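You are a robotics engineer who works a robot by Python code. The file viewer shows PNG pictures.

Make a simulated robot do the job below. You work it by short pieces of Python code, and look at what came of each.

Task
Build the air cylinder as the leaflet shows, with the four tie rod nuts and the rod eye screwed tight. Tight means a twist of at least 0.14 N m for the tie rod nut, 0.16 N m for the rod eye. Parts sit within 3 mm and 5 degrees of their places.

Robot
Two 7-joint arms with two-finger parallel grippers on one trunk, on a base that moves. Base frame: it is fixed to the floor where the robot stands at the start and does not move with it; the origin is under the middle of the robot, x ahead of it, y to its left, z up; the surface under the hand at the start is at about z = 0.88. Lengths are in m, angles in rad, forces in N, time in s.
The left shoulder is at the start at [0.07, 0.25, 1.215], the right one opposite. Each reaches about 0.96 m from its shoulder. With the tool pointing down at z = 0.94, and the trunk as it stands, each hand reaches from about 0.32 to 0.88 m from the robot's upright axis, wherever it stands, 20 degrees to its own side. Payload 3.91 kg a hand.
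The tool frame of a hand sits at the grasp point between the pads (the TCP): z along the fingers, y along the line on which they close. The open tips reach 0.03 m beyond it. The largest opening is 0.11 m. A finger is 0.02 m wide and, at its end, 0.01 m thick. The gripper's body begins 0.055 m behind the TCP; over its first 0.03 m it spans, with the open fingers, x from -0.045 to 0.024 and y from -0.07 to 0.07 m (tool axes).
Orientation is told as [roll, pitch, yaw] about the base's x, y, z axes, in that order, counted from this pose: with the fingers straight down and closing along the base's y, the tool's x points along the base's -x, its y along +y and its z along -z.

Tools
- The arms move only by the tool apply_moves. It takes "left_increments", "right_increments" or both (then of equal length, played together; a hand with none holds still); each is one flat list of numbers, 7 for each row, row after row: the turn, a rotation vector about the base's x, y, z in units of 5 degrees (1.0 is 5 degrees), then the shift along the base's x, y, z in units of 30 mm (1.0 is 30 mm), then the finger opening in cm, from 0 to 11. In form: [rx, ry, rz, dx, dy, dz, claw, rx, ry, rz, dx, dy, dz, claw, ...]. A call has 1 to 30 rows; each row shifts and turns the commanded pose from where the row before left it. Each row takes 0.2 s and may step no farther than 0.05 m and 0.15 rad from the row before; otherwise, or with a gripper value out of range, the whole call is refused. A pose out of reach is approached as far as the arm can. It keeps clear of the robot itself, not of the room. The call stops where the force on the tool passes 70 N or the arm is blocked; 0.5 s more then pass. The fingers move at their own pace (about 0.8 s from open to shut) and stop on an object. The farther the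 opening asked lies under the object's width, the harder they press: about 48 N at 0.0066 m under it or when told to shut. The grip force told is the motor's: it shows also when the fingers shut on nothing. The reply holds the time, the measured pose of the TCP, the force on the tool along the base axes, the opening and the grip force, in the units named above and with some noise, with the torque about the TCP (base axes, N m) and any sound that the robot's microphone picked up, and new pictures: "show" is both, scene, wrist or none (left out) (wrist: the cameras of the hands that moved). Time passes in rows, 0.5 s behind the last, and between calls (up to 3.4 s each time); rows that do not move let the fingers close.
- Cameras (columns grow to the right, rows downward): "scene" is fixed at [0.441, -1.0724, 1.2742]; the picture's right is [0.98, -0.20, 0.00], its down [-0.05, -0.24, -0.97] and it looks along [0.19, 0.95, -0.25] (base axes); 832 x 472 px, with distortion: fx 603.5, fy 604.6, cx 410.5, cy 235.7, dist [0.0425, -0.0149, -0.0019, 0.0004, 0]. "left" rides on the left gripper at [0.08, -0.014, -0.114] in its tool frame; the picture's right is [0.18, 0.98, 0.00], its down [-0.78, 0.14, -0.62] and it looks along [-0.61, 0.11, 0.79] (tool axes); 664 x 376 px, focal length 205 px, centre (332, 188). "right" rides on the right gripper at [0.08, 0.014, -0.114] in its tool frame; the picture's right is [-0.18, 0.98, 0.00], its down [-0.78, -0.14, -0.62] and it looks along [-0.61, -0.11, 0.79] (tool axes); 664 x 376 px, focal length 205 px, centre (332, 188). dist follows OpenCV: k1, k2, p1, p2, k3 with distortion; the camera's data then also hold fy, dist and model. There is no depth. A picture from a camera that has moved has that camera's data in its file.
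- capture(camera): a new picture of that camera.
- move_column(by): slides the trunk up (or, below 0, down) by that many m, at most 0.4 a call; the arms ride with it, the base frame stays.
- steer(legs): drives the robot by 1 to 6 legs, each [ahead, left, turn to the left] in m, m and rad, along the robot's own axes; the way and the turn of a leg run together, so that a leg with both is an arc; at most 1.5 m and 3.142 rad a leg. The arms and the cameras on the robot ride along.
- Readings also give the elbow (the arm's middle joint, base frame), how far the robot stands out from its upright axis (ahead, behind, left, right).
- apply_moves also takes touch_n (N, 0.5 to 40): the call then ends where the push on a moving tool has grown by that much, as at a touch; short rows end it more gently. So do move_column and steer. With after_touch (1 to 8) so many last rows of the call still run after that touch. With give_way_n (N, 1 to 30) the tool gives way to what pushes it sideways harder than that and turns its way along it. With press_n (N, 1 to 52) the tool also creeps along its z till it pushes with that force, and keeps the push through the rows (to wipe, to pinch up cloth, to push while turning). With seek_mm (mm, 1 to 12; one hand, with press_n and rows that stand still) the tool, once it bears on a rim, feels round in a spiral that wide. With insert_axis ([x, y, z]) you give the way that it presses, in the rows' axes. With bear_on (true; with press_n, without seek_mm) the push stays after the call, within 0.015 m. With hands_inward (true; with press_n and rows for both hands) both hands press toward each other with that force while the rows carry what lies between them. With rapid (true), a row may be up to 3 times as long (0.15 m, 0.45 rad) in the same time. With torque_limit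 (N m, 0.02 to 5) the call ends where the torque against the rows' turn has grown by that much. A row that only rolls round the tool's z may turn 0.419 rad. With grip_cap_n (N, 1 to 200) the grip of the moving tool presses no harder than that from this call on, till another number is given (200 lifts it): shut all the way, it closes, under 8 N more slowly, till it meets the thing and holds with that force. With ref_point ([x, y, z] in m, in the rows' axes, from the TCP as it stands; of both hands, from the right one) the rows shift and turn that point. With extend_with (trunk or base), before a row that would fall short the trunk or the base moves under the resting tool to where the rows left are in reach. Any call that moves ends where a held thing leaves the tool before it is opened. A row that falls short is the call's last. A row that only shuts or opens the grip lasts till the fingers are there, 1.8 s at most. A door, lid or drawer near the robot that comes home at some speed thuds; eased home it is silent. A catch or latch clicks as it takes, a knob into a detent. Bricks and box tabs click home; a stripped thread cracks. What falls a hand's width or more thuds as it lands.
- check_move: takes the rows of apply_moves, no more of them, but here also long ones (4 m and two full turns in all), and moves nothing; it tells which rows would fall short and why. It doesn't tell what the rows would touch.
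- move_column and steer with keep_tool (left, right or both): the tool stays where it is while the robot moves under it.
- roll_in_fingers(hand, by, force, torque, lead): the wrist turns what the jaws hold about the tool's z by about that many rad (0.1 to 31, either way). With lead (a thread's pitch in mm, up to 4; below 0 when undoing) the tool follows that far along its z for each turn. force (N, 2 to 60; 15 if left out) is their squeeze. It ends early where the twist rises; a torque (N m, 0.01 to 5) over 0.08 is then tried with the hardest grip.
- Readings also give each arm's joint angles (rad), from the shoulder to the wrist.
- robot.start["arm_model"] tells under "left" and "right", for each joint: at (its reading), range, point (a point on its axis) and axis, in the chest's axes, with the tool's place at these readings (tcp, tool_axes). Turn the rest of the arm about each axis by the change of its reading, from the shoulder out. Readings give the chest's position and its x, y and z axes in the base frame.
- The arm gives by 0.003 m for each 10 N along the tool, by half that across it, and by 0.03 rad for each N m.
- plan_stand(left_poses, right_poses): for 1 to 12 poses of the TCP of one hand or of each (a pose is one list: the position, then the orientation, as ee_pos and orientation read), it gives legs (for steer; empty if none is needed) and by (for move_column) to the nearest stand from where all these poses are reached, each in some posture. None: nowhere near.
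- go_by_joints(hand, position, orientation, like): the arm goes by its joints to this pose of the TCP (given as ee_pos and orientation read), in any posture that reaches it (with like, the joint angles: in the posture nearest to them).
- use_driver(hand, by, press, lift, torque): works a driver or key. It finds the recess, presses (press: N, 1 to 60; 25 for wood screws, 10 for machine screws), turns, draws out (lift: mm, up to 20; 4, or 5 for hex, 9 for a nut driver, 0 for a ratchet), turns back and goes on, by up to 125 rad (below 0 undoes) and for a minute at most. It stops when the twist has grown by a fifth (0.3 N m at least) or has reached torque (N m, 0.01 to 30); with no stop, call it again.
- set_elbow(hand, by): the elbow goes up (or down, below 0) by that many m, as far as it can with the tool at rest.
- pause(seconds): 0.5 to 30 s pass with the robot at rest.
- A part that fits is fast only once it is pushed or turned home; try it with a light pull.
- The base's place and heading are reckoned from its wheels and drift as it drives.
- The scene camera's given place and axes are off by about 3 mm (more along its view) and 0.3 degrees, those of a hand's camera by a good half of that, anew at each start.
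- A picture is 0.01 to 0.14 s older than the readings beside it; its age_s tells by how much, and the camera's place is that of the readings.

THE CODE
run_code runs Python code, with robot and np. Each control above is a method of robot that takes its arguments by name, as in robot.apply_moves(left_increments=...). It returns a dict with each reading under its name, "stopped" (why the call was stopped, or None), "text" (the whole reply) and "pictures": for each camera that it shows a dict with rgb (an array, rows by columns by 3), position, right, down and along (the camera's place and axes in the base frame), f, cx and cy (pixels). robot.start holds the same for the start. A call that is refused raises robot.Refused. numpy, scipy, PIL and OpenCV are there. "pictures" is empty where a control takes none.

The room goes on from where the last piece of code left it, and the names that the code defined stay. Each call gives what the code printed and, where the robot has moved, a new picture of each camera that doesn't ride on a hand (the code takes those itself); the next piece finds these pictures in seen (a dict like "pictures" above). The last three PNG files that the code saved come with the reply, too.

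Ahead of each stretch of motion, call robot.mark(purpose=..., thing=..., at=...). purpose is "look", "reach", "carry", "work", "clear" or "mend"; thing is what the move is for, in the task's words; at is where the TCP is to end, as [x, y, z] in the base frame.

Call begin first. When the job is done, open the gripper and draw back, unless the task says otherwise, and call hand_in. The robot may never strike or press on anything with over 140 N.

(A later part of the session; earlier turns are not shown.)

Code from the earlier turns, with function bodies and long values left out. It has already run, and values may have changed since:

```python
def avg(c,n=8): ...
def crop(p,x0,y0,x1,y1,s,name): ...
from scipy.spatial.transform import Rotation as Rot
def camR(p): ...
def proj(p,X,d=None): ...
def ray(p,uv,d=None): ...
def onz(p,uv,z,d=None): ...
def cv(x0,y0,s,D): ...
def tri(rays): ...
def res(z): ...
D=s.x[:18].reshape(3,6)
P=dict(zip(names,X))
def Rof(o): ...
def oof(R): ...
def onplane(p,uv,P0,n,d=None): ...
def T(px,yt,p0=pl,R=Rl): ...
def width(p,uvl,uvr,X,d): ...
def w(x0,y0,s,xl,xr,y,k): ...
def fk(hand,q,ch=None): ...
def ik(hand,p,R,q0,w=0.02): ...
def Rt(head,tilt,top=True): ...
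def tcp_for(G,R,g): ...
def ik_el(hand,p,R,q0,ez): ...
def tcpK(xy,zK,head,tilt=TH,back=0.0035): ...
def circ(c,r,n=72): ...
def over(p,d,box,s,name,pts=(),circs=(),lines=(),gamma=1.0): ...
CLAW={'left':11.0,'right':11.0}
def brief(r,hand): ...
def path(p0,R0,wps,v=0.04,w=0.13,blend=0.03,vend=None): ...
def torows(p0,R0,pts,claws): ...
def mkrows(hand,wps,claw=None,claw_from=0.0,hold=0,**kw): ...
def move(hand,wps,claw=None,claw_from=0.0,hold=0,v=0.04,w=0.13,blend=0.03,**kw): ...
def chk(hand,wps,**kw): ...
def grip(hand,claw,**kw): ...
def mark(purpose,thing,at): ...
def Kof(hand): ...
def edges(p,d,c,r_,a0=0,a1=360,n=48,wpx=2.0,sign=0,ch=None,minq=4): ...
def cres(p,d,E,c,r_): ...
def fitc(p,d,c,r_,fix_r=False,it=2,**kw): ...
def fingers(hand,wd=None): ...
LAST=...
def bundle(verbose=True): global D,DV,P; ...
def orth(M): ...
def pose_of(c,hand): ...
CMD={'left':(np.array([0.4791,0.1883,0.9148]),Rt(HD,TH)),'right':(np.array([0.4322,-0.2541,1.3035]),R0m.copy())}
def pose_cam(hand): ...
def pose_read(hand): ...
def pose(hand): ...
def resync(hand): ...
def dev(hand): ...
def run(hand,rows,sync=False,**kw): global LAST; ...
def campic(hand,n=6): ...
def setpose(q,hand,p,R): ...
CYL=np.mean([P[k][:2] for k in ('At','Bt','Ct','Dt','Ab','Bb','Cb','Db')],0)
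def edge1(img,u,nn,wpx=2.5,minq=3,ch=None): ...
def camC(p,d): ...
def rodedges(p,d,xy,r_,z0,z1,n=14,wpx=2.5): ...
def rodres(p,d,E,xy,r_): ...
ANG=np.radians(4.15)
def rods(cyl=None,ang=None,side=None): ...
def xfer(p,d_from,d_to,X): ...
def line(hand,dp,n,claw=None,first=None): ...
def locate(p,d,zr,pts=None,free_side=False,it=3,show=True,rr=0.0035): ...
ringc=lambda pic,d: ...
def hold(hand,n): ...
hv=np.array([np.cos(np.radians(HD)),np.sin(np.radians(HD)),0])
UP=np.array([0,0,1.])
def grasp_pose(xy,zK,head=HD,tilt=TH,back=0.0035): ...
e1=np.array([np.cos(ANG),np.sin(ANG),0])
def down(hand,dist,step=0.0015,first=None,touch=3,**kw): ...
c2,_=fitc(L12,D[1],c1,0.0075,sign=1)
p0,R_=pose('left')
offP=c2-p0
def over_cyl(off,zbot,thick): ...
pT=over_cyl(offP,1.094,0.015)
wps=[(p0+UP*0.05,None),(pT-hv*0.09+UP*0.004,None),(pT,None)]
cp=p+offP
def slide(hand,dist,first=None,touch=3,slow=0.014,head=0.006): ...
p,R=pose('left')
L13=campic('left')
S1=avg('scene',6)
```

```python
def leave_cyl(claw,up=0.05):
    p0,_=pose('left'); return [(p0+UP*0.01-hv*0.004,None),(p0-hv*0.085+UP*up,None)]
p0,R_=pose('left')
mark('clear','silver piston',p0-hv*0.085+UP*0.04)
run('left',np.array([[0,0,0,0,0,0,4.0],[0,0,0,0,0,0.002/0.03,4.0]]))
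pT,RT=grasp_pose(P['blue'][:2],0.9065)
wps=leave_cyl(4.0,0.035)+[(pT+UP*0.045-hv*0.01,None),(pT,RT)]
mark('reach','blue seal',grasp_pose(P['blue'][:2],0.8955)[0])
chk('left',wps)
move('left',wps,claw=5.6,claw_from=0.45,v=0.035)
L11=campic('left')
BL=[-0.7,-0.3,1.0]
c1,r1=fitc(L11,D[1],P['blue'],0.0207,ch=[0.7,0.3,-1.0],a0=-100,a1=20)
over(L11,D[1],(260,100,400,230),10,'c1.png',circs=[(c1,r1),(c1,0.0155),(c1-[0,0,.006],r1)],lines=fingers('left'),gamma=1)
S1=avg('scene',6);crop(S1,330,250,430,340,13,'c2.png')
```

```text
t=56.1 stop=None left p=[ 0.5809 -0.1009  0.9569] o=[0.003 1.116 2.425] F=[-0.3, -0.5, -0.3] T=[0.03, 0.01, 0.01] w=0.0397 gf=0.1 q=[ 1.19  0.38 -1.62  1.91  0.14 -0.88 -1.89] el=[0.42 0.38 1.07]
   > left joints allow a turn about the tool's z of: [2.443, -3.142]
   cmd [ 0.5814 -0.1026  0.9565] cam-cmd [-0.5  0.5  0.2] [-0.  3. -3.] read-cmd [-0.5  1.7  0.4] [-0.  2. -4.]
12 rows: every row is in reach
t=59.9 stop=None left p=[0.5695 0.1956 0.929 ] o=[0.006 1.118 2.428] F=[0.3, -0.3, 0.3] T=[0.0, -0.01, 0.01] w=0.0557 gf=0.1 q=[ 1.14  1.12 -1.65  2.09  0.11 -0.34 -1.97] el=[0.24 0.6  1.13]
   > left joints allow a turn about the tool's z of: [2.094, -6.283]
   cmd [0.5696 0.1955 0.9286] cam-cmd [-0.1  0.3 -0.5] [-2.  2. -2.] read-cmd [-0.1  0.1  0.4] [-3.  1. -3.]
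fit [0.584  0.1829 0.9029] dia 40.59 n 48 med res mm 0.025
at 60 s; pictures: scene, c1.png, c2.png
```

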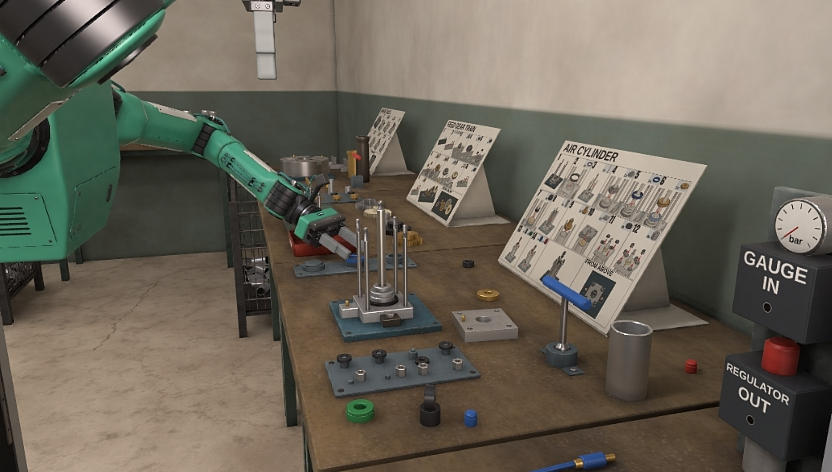

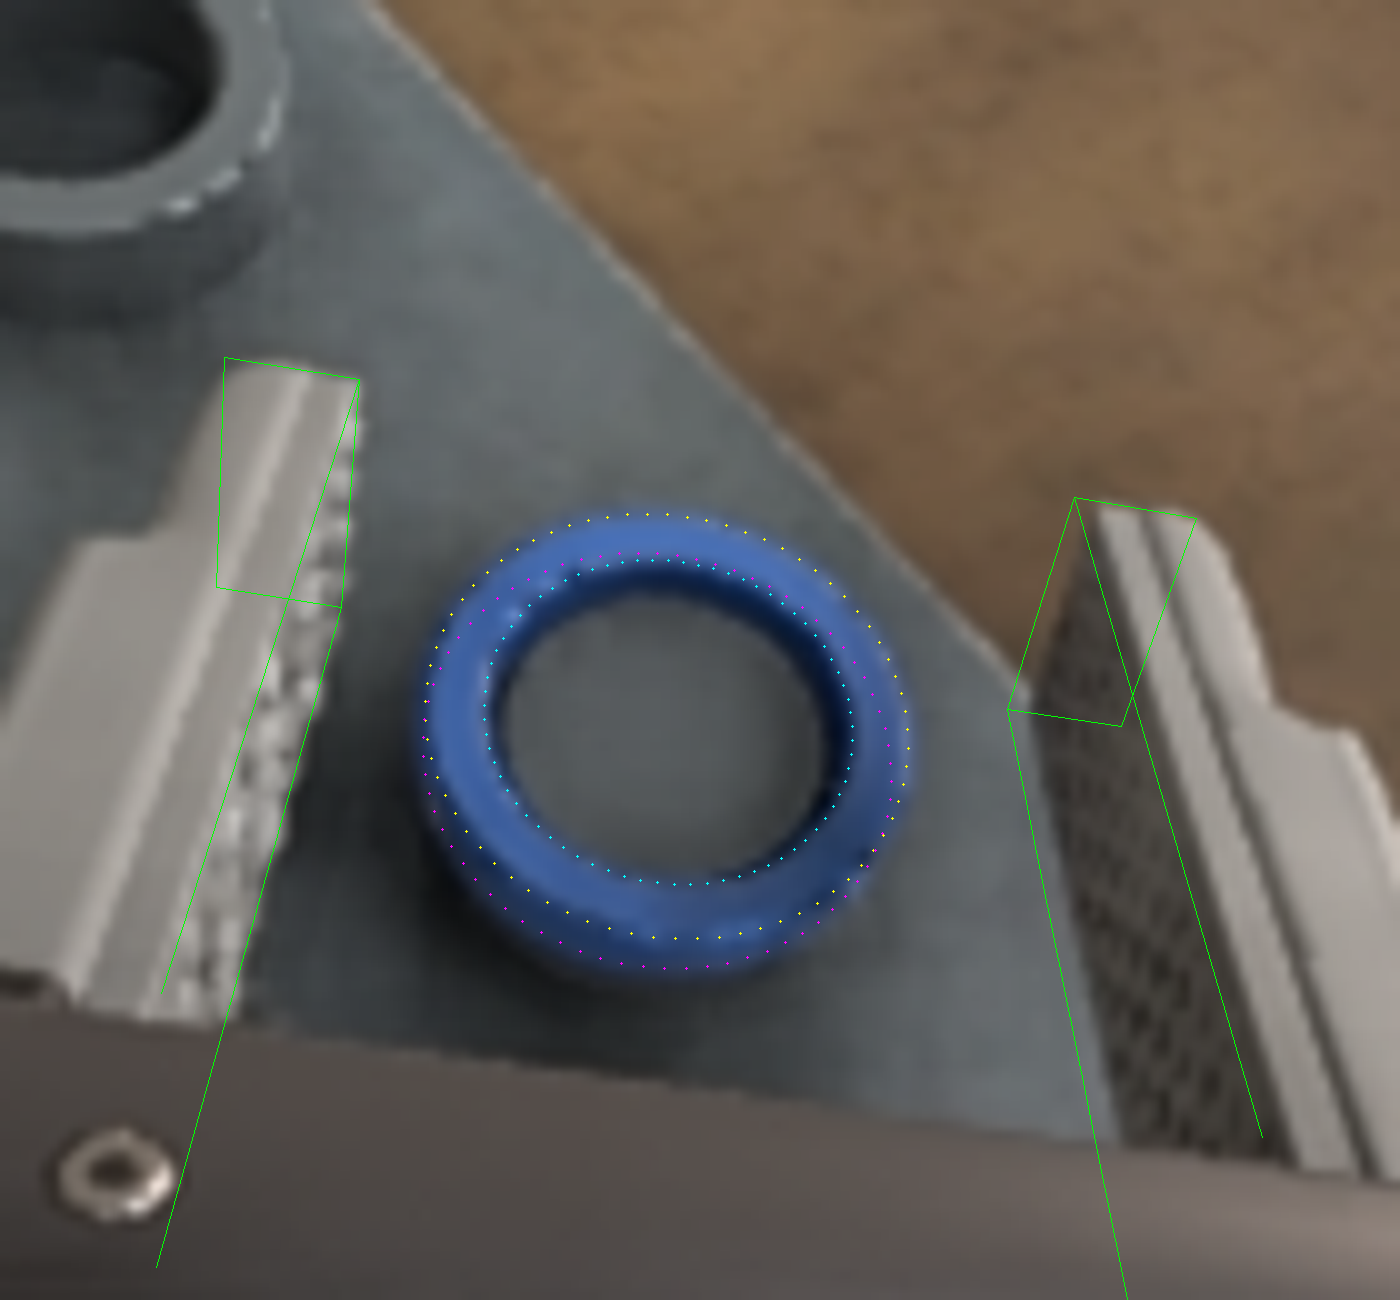

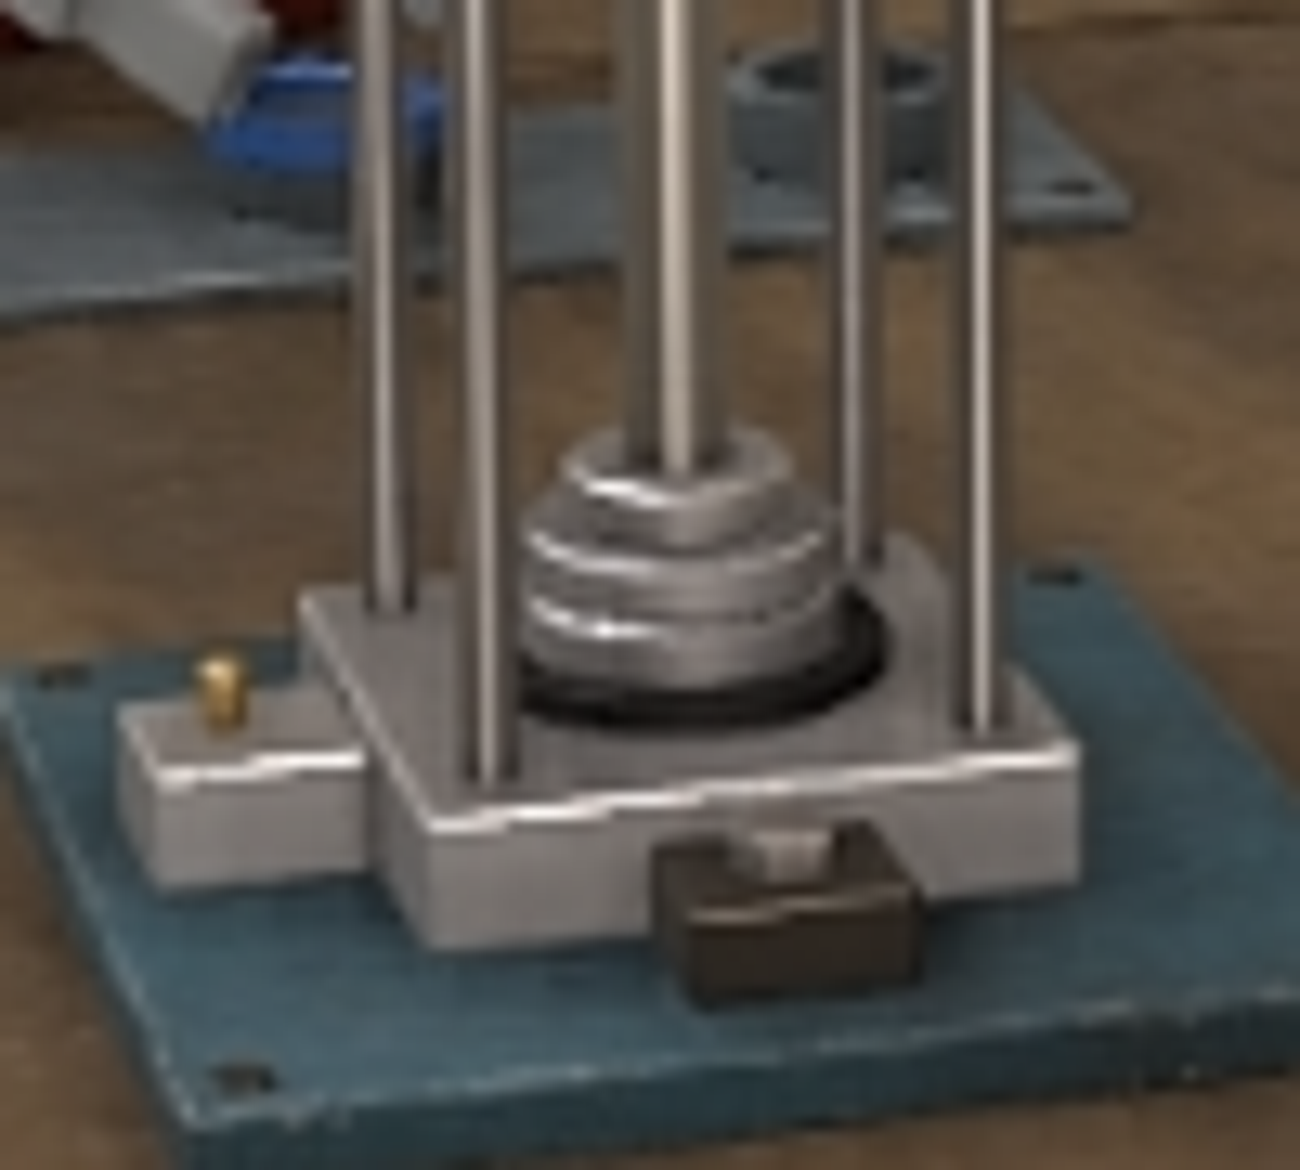

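```python
cB=c1+np.r_[-hv[:2]*0.0005,0.0007]
pT,RT=grasp_pose(cB[:2],0.8962,back=0.003)
move('left',[(pT,RT)],v=0.012)
grip('left',3.4,grip_cap_n=30)
L12=campic('left')
c2,r2=fitc(L12,D[1],cB,0.0207,ch=[0.7,0.3,-1.0],a0=-90,a1=10,fix_r=True)
over(L12,D[1],(260,100,400,230),10,'c1.png',circs=[(c2,r2),(c2,0.0155),(c2-[0,0,.008],r2)],lines=fingers('left'),gamma=1)
```

```text
t=60.8 stop=None left p=[0.5687 0.1979 0.9193] o=[0.004 1.118 2.428] F=[-0.6, -0.2, 0.4] T=[0.0, 0.02, -0.02] w=0.0557 gf=0.1 q=[ 1.1   1.12 -1.63  2.08  0.08 -0.32 -1.96] el=[0.24 0.6  1.13]
   > left joints allow a turn about the tool's z of: [2.094, -6.283]
   cmd [0.5696 0.1968 0.9183] cam-cmd [-1.4 -0.3  0.6] [ 1.  4. -2.] read-cmd [-0.9  1.1  1. ] [-2.  0. -2.]
t=61.8 stop=None left p=[0.5688 0.1982 0.919 ] o=[0.009 1.114 2.43 ] F=[-0.4, 0.2, 0.1] T=[0.02, 0.01, 0.01] w=0.0402 gf=27.5 q=[ 1.11  1.12 -1.64  2.08  0.08 -0.32 -1.96] el=[0.24 0.6  1.12]
   > left joints allow a turn about the tool's z of: [2.094, -6.283]
   cmd [0.5696 0.1968 0.9183] cam-cmd [-0.6 -0.7  1.3] [-1.  5. -0.] read-cmd [-0.8  1.4  0.7] [-1.  5. -4.]
fit [0.584  0.1832 0.9036] dia 41.4 n 48 med res mm 0.092
at 62 s; pictures: scene, c1.png
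```

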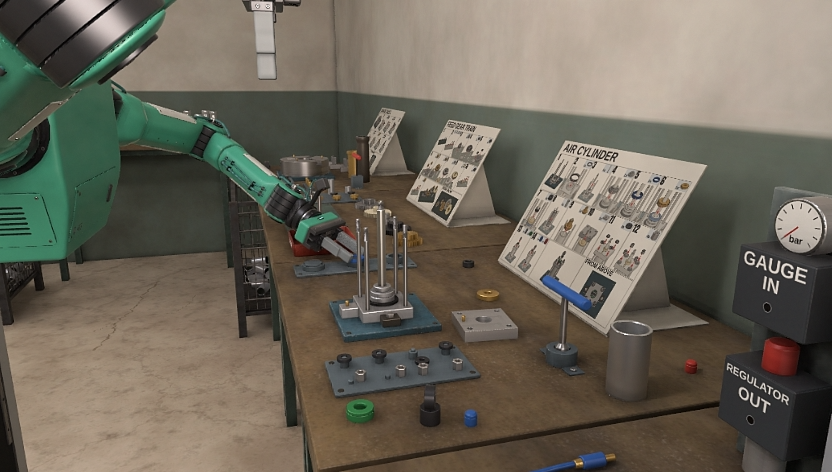

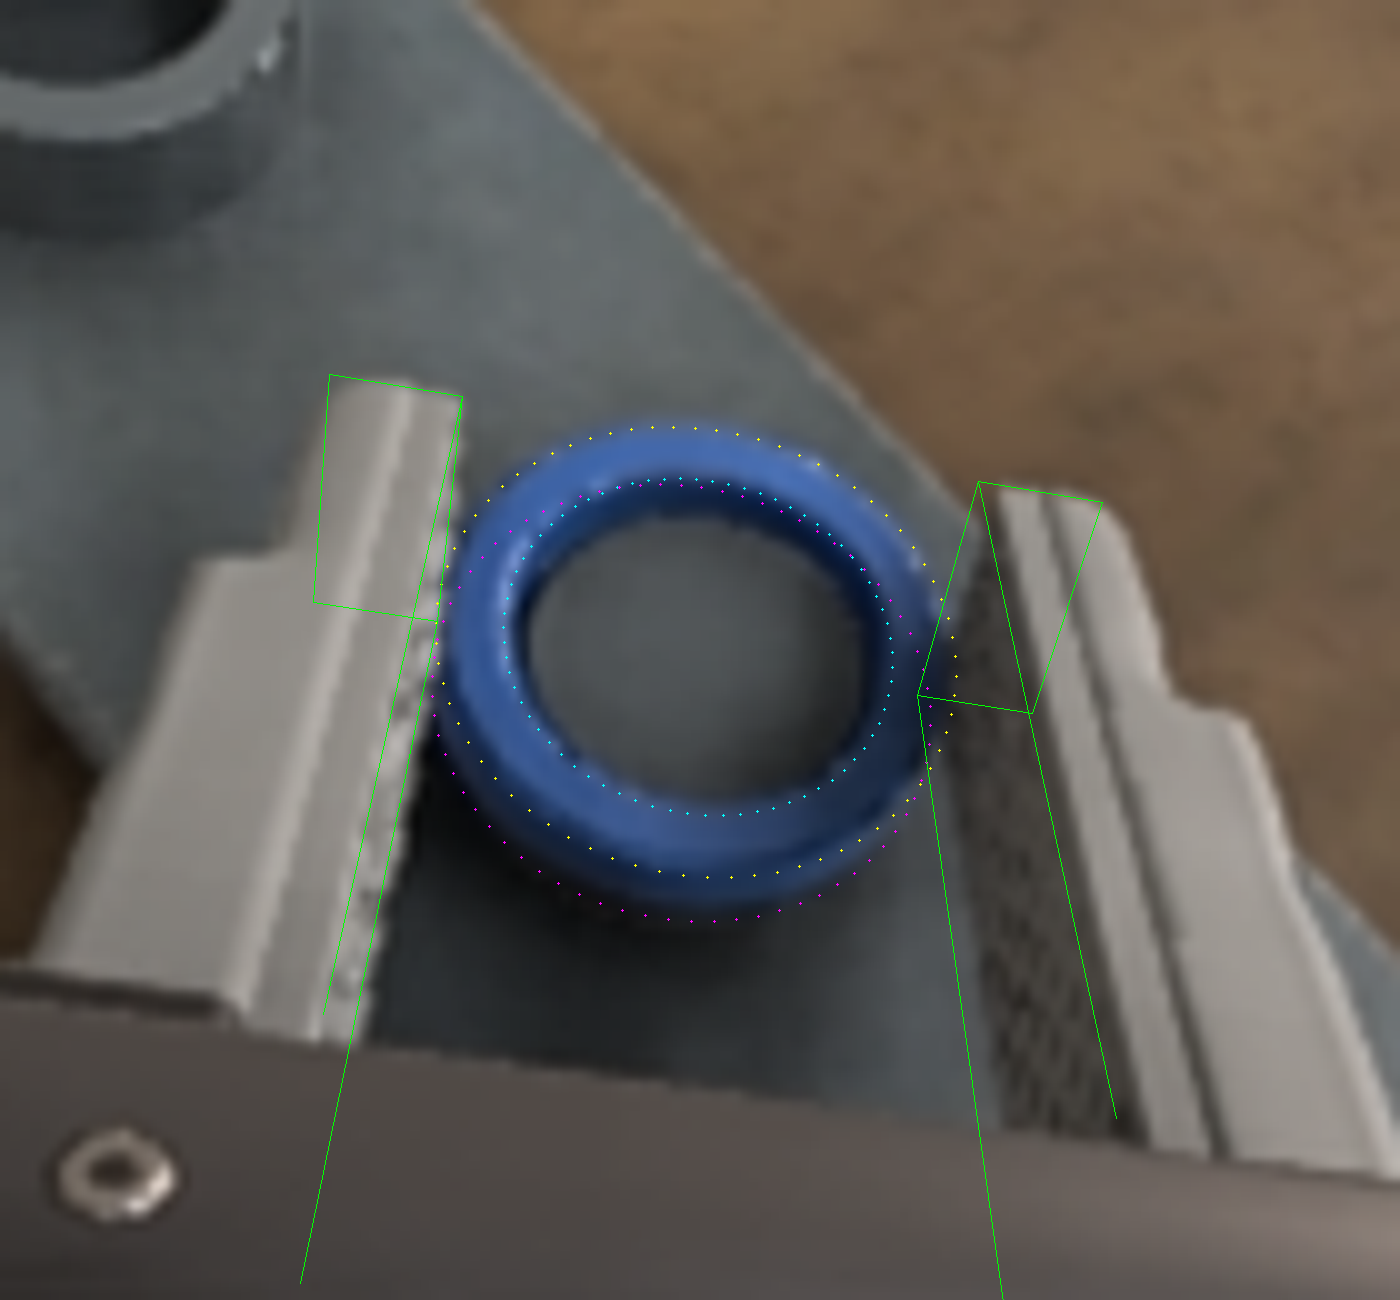

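```python
CYLc=np.array([0.595,-0.1171])
def over_cyl(off,zbot,thick): return np.r_[CYLc,zbot+thick]-off
def multi(hand,legs,claw=None):
    p,R=pose(hand); rows=[]
    for wps,kw in legs:
        pts=path(p,R,wps,**kw); rows.append(torows(p,R,pts,[CLAW[hand] if claw is None else claw]*len(pts))); p,R=pts[-1]
    return np.concatenate(rows)
p0,R_=pose('left'); offB=c2-p0+np.r_[hv[:2]*0.0005,-0.0006]
pT=over_cyl(offB,1.10,0.007)
mark('carry','blue seal',over_cyl(offB,0.931,0.007))
rows=multi('left',[([(p0+UP*0.05,None),(pT+np.array([-0.03,0.09,0.0]),None),(pT,None)],dict(v=0.04)),([(over_cyl(offB,0.9435,0.007),None)],dict(v=0.024))])
print(len(rows)); run('left',rows)
L13=campic('left'); S1=avg('scene',6)
p,R=pose('left'); cp=p+offB
d13=locate(L13,D[1],dict(A=(0.945,1.02),C=(0.97,1.02),D=(0.935,1.0)))
print('ring vs cyl',xfer(L13,D[1],d13,cp),CYL)
over(L13,D[1],(280,120,380,220),14,'c1.png',circs=[(cp,0.0205),(np.r_[cp[:2],0.9397],0.0148),(np.r_[cp[:2],0.9397],0.0074)])
over(S1,D[0],(355,260,410,312),24,'c2.png',circs=[(cp,0.0205),(np.r_[cp[:2],0.9397],0.0148),(np.r_[cp[:2],0.931],0.02)],gamma=0.8)
```

```text
21
t=67.0 stop=None left p=[ 0.5793 -0.1012  0.9677] o=[0.006 1.114 2.429] F=[0.2, 0.7, 0.3] T=[-0.02, 0.01, 0.01] w=0.0402 gf=27.8 q=[ 1.29  0.38 -1.7   1.92  0.15 -0.89 -1.79] el=[0.44 0.38 1.1 ]
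   > left joints allow a turn about the tool's z of: [2.443, -3.316]
   cmd [ 0.5802 -0.1032  0.9658] cam-cmd [-0.8  0.8  0.1] [ 2.  5. -2.] read-cmd [-0.9  2.   1.9] [-0.  4. -2.]
locate [-0.68  1.15 -0.53  0.52 -0.81 -1.56  3.76 63.7  72.43] {'A': (28, 0.47), 'C': (26, 0.43), 'D': (28, 0.26)}
ring vs cyl [ 0.5942 -0.1159  0.9503] [ 0.5945 -0.117 ]
at 67 s; pictures: scene, c1.png, c2.png
```

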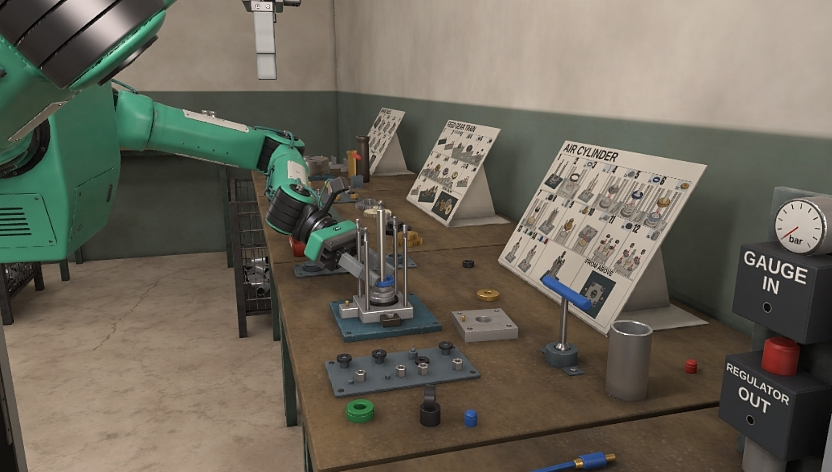

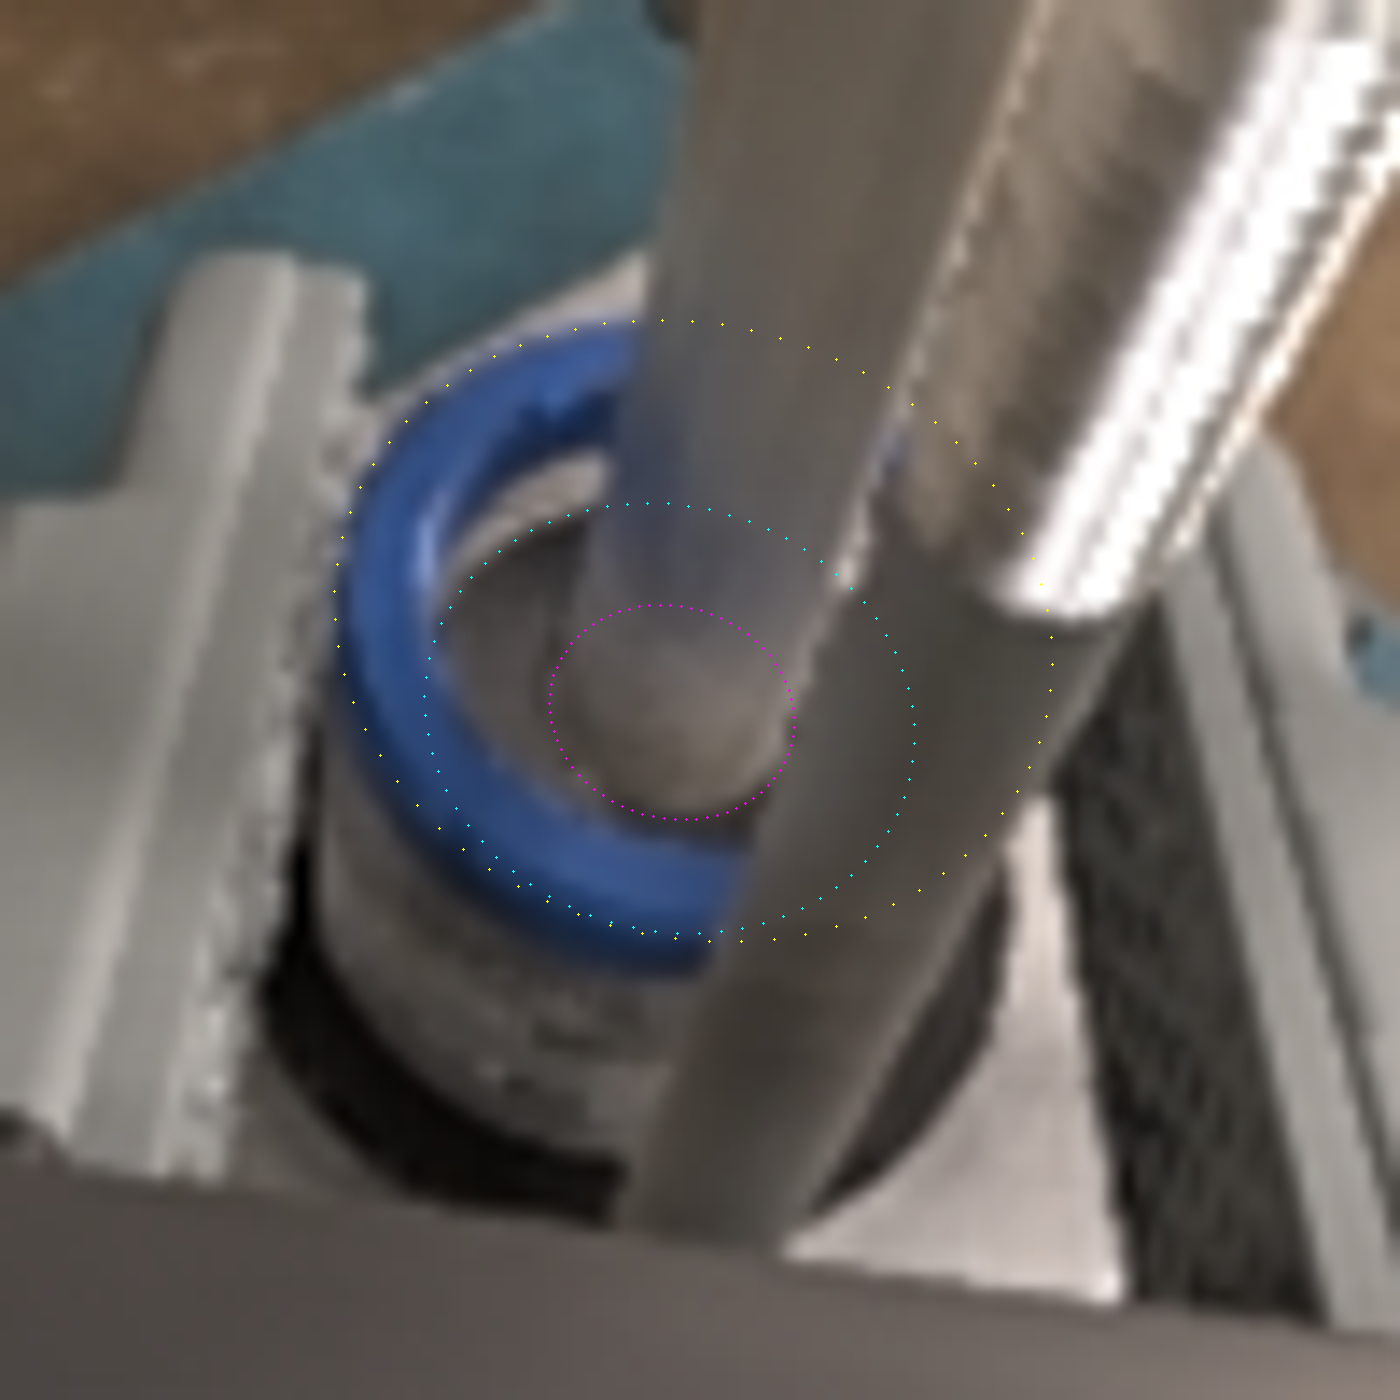

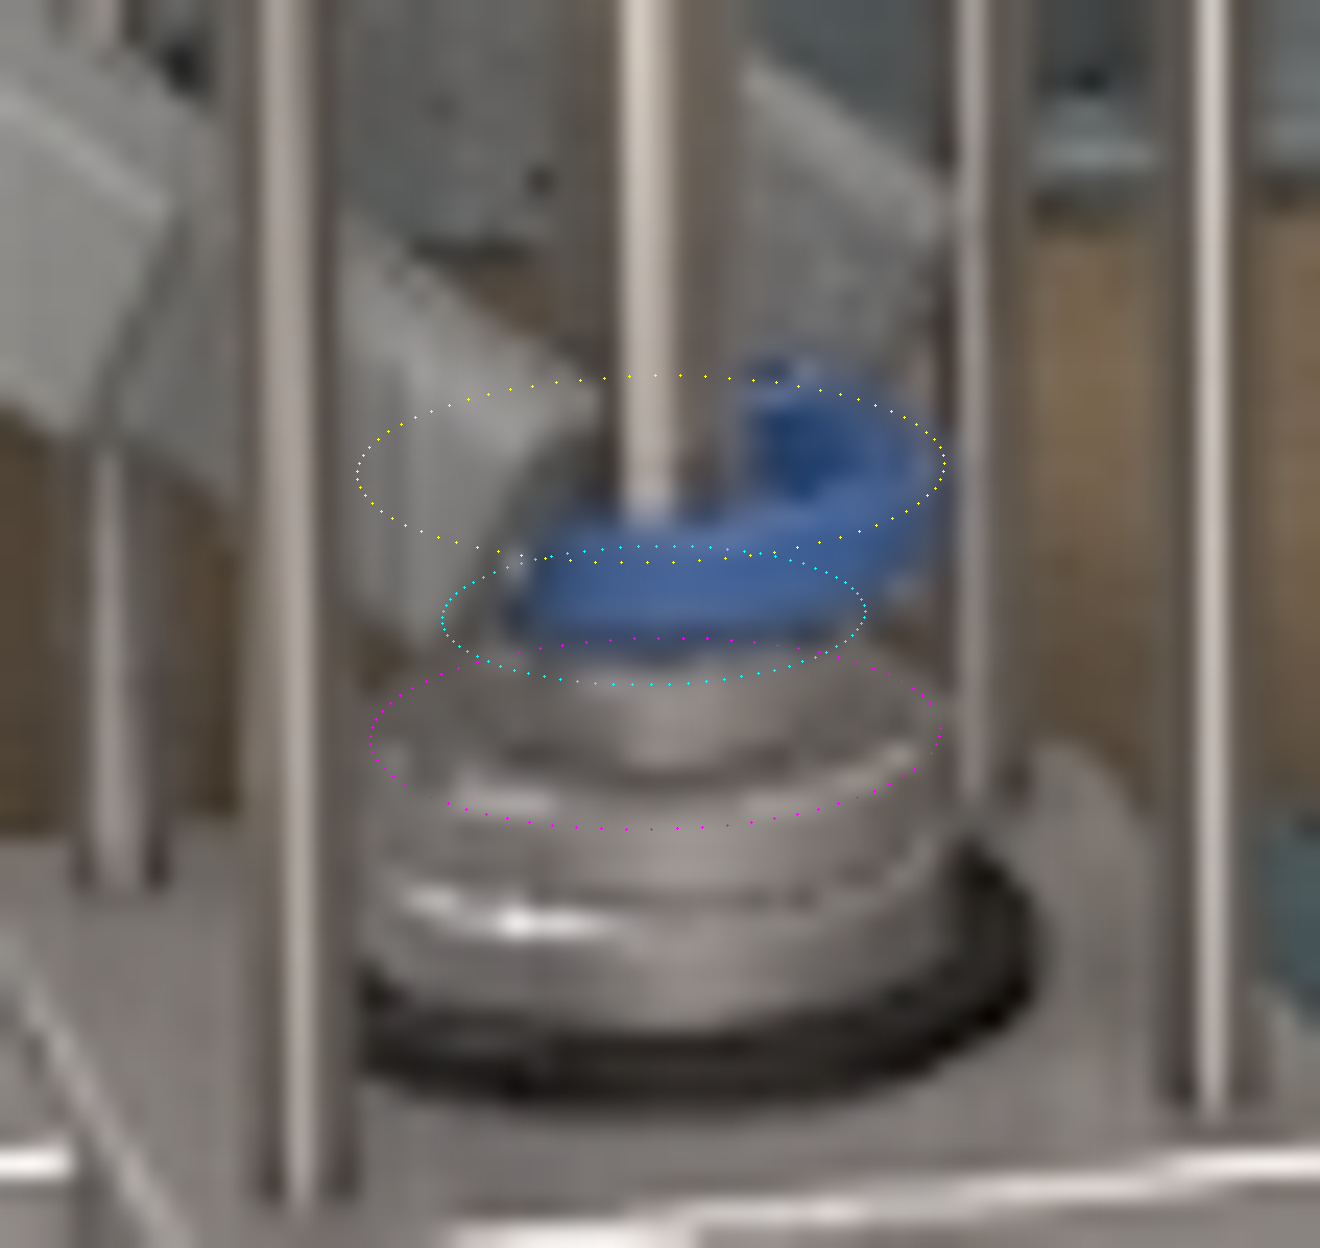

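```python
down('left',0.017,step=0.0013,first=[0.0004,-0.0006,0],touch=4)
p,R=pose('left'); print('seal bottom',(p+offB)[2]-0.007,'K',Kof('left'))
L13=campic('left'); S1=avg('scene',6)
over(L13,D[1],(280,120,380,220),12,'c1.png',gamma=0.8)
crop(S1,330,250,430,340,13,'c2.png')
```

```text
t=70.1 stop=stopped in row 13 (left hand): the force on the tool changed by as much as was asked; the commanded pose now lies on the row's line, as far along as the tool got left p=[ 0.5804 -0.1038  0.9563] o=[0.007 1.114 2.43 ] F=[-0.4, 0.1, 0.3] T=[-0.02, -0.04, 0.02] w=0.0402 gf=27.9 q=[ 1.27  0.37 -1.71  1.91  0.13 -0.88 -1.78] el=[0.43 0.38 1.1 ]
   > left joints allow a turn about the tool's z of: [2.443, -3.316]
   > stopped in row 13 (left hand): the force on the tool changed by as much as was asked; the commanded pose now lies on the row's line, as far along as the tool got
   cmd [ 0.5806 -0.1038  0.9488] cam-cmd [-0.8  0.2  6.7] [ 1.  4. -2.] read-cmd [-0.2 -0.   7.5] [-0.  4. -2.]
   resynced [ 0.5801 -0.1037  0.9559]
   went down 9.9 mm; cmd [ 0.5806 -0.1038  0.9559]
seal bottom 0.9335924037969856 K [ 0.5976 -0.1186  0.9338]
at 70 s; pictures: scene, c1.png, c2.png
```

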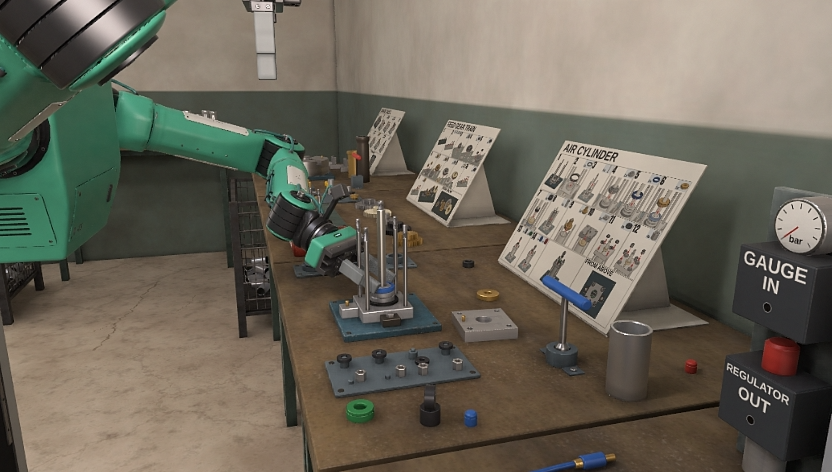

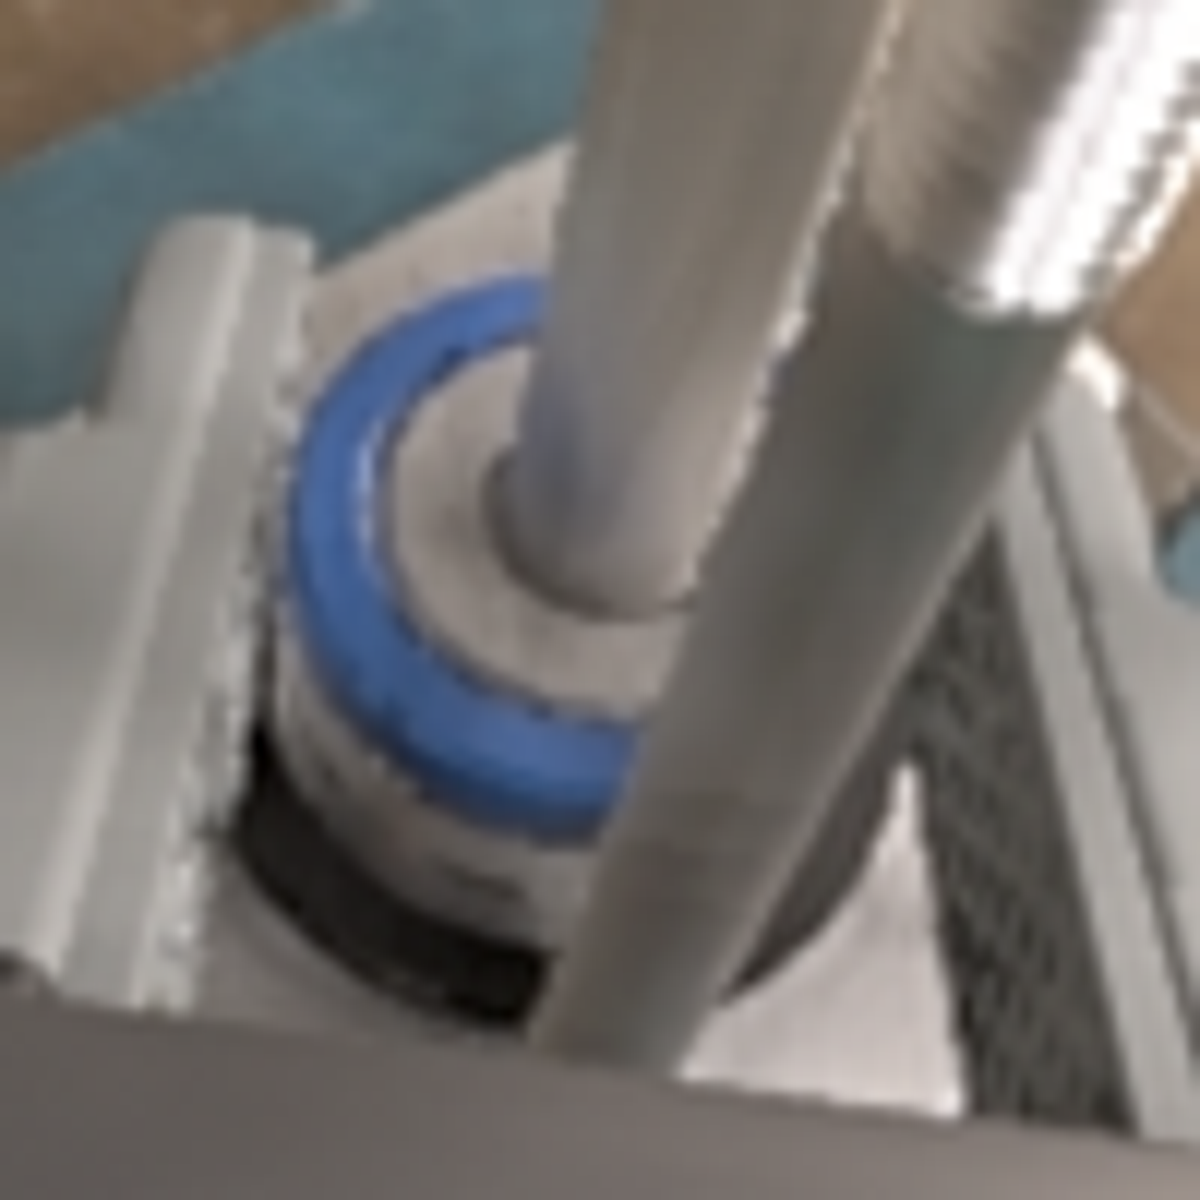

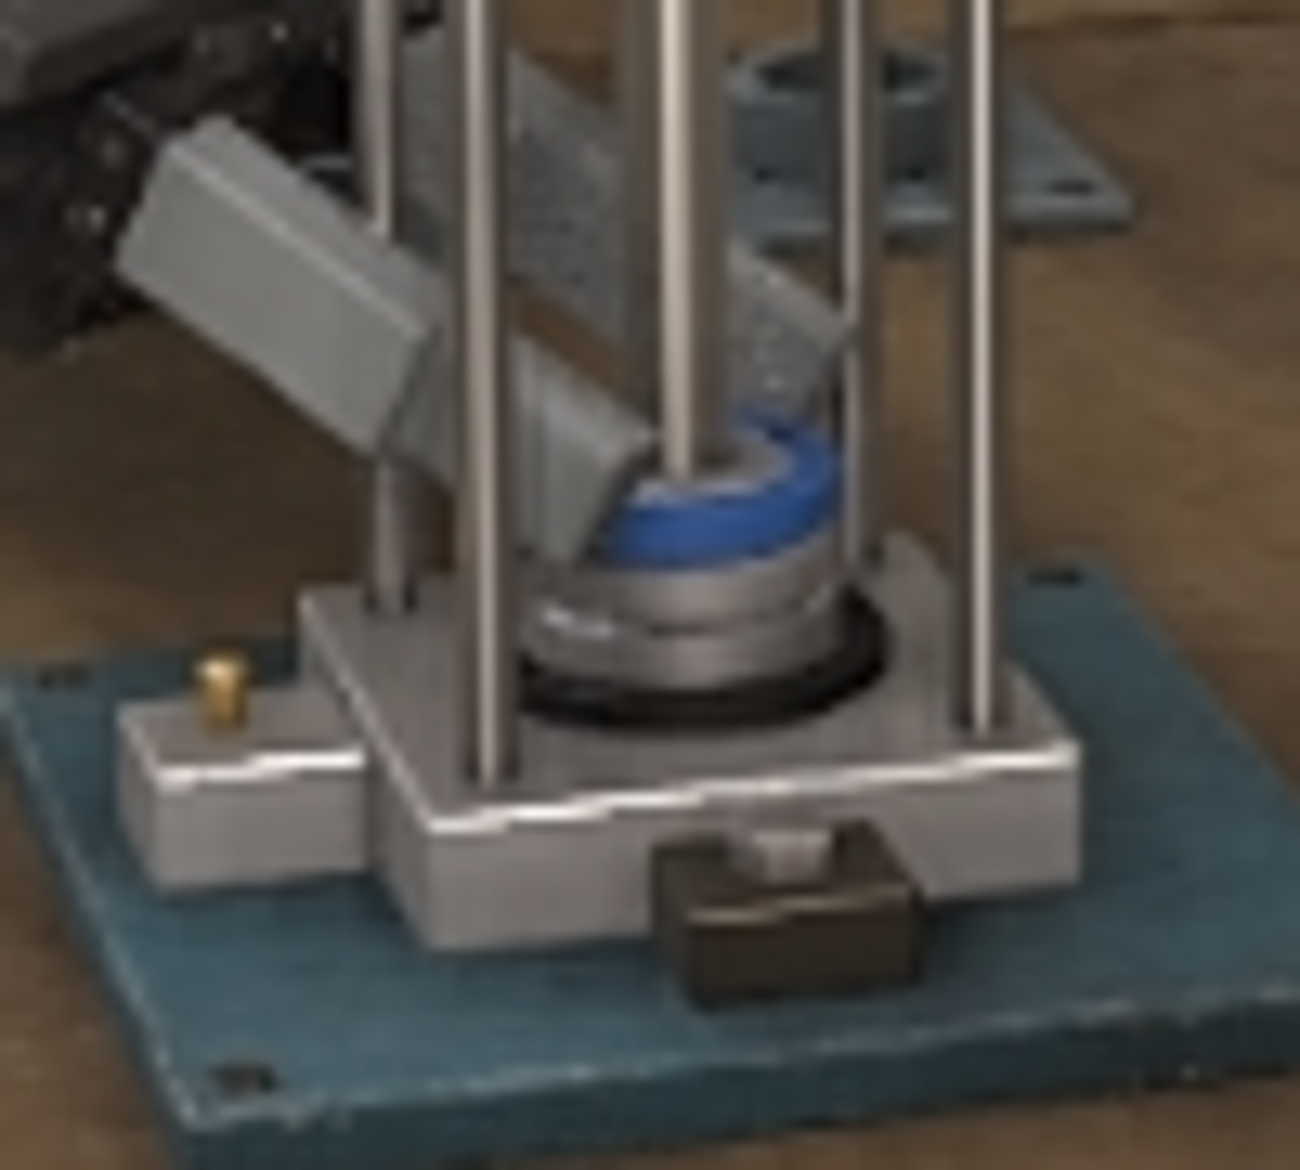

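```python
def boxpts(x0,x1,y0,y1,z0,z1,s=0.005):
    g=[np.linspace(a,b,max(2,int(np.ceil((b-a)/s))+1)) for a,b in ((x0,x1),(y0,y1),(z0,z1))]
    X=np.array(np.meshgrid(*g,indexing='ij')).reshape(3,-1).T
    m=np.zeros(len(X),bool)
    for k in range(3): m|=(X[:,k]==g[k][0])|(X[:,k]==g[k][-1])
    return X[m]
def cylpts(r_,z0,z1):
    a=np.linspace(0,2*np.pi,40); return np.concatenate([np.c_[r_*np.cos(a),r_*np.sin(a),np.full(40,z)] for z in np.arange(z0,z1+1e-9,0.008)])
def handpts(hand,wd):
    h=wd/2+0.001; sy=-1 if hand=='left' else 1; parts={}
    parts['tip']=np.concatenate([boxpts(-.01,.01,h,h+.01,.003,.03,.003),boxpts(-.01,.01,-h-.01,-h,.003,.03,.003)])
    parts['finger']=np.concatenate([boxpts(-.011,.011,h,h+.017,-.055,.003),boxpts(-.011,.011,-h-.017,-h,-.055,.003)])
    parts['palm']=np.concatenate([boxpts(-.024,.024,-.07,.07,-.102,-.055),boxpts(-.045,-.024,-.045,.045,-.092,-.056)])
    parts['cam']=np.concatenate([boxpts(.07,.107,sy*.014-.022,sy*.014+.022,-.138,-.103),boxpts(.03,.07,-.015,.015,-.128,-.118)])
    parts['wrist']=np.concatenate([cylpts(.034,-.15,-.102),cylpts(.05,-.24,-.15)])
    return parts
def sd_cyl(c,r_,z0,z1):
    def f(X):
        a=np.linalg.norm(X[:,:2]-np.array(c[:2]),axis=1)-r_; b=np.maximum(z0-X[:,2],X[:,2]-z1)
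        return np.hypot(np.maximum(a,0),np.maximum(b,0))+np.minimum(np.maximum(a,b),0)
    return f
def sd_box(c,half,R):
    def f(X):
        q=abs((X-np.array(c))@R)-np.array(half); return np.linalg.norm(np.maximum(q,0),axis=1)+np.minimum(q.max(1),0)
    return f
Rz=lambda a:Rot.from_euler('z',a).as_matrix()
OBS={'table':lambda X:np.where(X[:,0]>0.42,X[:,2]-0.882,1.0)}
for k,v in rods().items(): OBS['tie'+k]=sd_cyl(v,0.0038,0.9,1.049)
OBS['rod']=sd_cyl(CYL,0.007,0.9,1.084)
OBS['baseplate']=sd_box([*CYL,0.887],[0.08,0.08,0.0055],Rz(ANG)); OBS['rearcap']=sd_box([*CYL,0.902],[0.041,0.041,0.010],Rz(ANG))
OBS['portblock']=sd_box([*(CYL-e1[:2]*0.057),0.901],[0.016,0.013,0.009],Rz(ANG))
OBS['frontcap']=sd_box([*P['fc'][:2],0.890],[0.041,0.041,0.008],Rz(-0.03))
OBS['tray']=sd_box([0.524,0.362,0.897],[0.078,0.066,0.016],Rz(0.08))
OBS['stand1']=sd_cyl(P['oring'],0.024,0.88,0.901);OBS['stand2']=sd_cyl(P['blue'],0.018,0.88,0.901);OBS['stand3']=sd_cyl(P['rodb'],0.02,0.88,0.901)
OBS['Thandle']=sd_box([0.819,-0.333,0.986],[0.009,0.064,0.009],Rz(0.07));OBS['Tshaft']=sd_cyl([0.819,-0.333],0.005,0.88,0.986);OBS['Tholder']=sd_cyl([0.819,-0.333],0.021,0.88,0.906)
OBS['tube']=sd_cyl(P['tube'],0.0255,0.88,0.969)
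nl=np.array([-0.85,-0.073,0.52]);nl/=np.linalg.norm(nl);ey=np.array([-0.0855,0.9963,0]);eu=np.cross(ey,nl);eu=eu*np.sign(eu[2])
OBS['leaflet']=sd_box(np.array([0.914,-0.056,0.882])+eu*0.152-nl*0.004,[0.004,0.208,0.152],np.c_[nl,ey,eu])
OBS['gear']=sd_cyl([0.76,0.36],0.05,0.88,0.92)
def clear(hand,rows,extra=None,skip=(),top=4,sub=2):
    p,R=pose(hand); best={}; wd=LAST[hand+'_grip_width']
    for i,row in enumerate(rows):
        wd2=max(row[6]/100,0) if row[6]!=CLAW[hand] else wd
        hp=handpts(hand,wd2)
        if extra is not None: hp['load']=extra
        for j in range(sub):
            p=p+row[3:6]*0.03/sub; R=Rot.from_rotvec(row[:3]*np.radians(5)/sub).as_matrix()@R
            for pn,X in hp.items():
                W=p+X@R.T
                for on,f in OBS.items():
                    if on in skip: continue
                    dd=f(W).min()
                    if dd<best.get((pn,on),(1,))[0]: best[(pn,on)]=(dd,i)
    print('clearance:',[(k,round(v[0]*1000,1),v[1]) for k,v in sorted(best.items(),key=lambda kv:kv[1][0])[:top]],'of',len(rows))
def chkrows(hand,rows): print(robot.check_move(**{hand+'_increments':[float(x) for x in rows[:30].ravel()]})['text'])
p0,R_=pose('left')
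mark('clear','blue seal',p0-hv*0.085+UP*0.035)
run('left',np.array([[0,0,0,0,0,0,4.9],[0,0,0,0,0,0.002/0.03,4.9]]))
HG=-30
pT,RT=grasp_pose(P['gold'][:2],0.8945,head=HG)
wps=leave_cyl(4.9,0.03)+[(np.array([0.55,0.005,0.99]),None),(np.array([0.72,0.0,0.975]),RT),(pT+UP*0.025,RT),(pT,RT)]
rows=mkrows('left',wps,claw=5.6,claw_from=0.4,v=0.035);clear('left',rows,top=8);chkrows('left',rows)
```

```text
t=71.0 stop=None left p=[ 0.5801 -0.1025  0.9577] o=[0.005 1.114 2.432] F=[0.8, -0.4, 0.1] T=[-0.01, 0.03, -0.02] w=0.0494 gf=0.1 q=[ 1.27  0.37 -1.71  1.91  0.13 -0.88 -1.78] el=[0.43 0.38 1.1 ]
   > left joints allow a turn about the tool's z of: [2.443, -3.316]
   cmd [ 0.5806 -0.1038  0.9579] cam-cmd [ 0.1  0.6 -1.5] [ 1.  5. -2.] read-cmd [-0.5  1.3 -0.2] [0. 4. 2.]
clearance: [(('tip', 'tieD'), np.float64(4.7), 0), (('tip', 'tieA'), np.float64(6.3), 0), (('finger', 'tieD'), np.float64(11.2), 0), (('finger', 'tieA'), np.float64(11.7), 0), (('tip', 'table'), np.float64(12.5), 14), (('palm', 'tieC'), np.float64(12.7), 0), (('tip', 'rod'), np.float64(17.9), 0), (('palm', 'table'), np.float64(18.7), 14)] of 15
every row is in reach
at 71 s; pictures: scene
```

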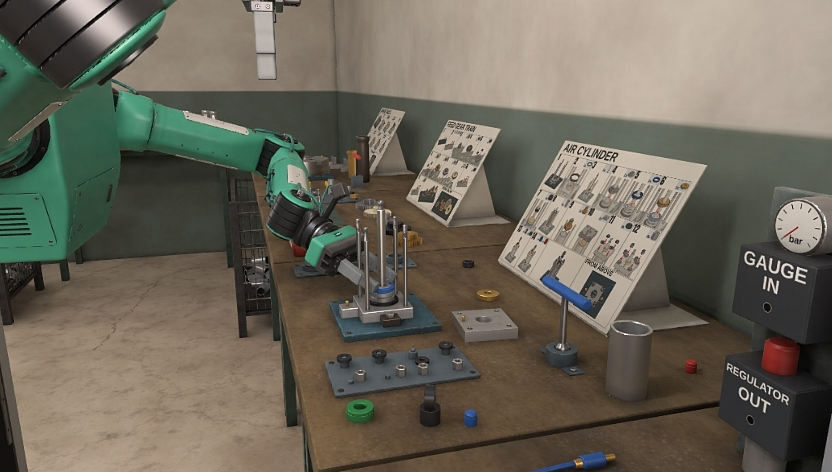

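```python
mark('reach','brass piston disc',grasp_pose(P['gold'][:2],0.8835,head=HG)[0])
run('left',rows)
L11=campic('left')
c1,r1=fitc(L11,D[1],P['gold'],0.0075,sign=1)
c1b,r1b=fitc(L11,D[1],P['gold'],0.0205,sign=-1,a0=-100,a1=40)
over(L11,D[1],(260,100,400,230),10,'c1.png',circs=[(c1,r1),(c1,0.0205),(c1-[0,0,.008],0.0205)],lines=fingers('left'),gamma=1)
over(L11,D[1],(0,0,664,200),2.5,'c2.png',pts=list(P.values()))
```

```text
t=74.5 stop=None left p=[ 0.788  -0.0471  0.9168] o=[0.009 1.112 2.628] F=[-0.7, -0.1, 1.1] T=[-0.01, -0.01, 0.01] w=0.056 gf=0.0 q=[ 1.29  0.28 -1.7   1.29  0.24 -0.53 -1.83] el=[0.45 0.34 1.1 ]
   > left joints allow a turn about the tool's z of: [2.443, -3.491]
   cmd [ 0.7878 -0.047   0.9166] cam-cmd [-0.4 -0.3 -0.3] [-1.  7. -1.] read-cmd [ 0.2 -0.1  0.2] [-1.  6.  2.]
fit [ 0.8043 -0.0571  0.8901] dia 14.92 n 48 med res mm 0.195
fit [ 0.8041 -0.0568  0.8901] dia 40.24 n 48 med res mm 0.099
at 74 s; pictures: scene, c1.png, c2.png
```

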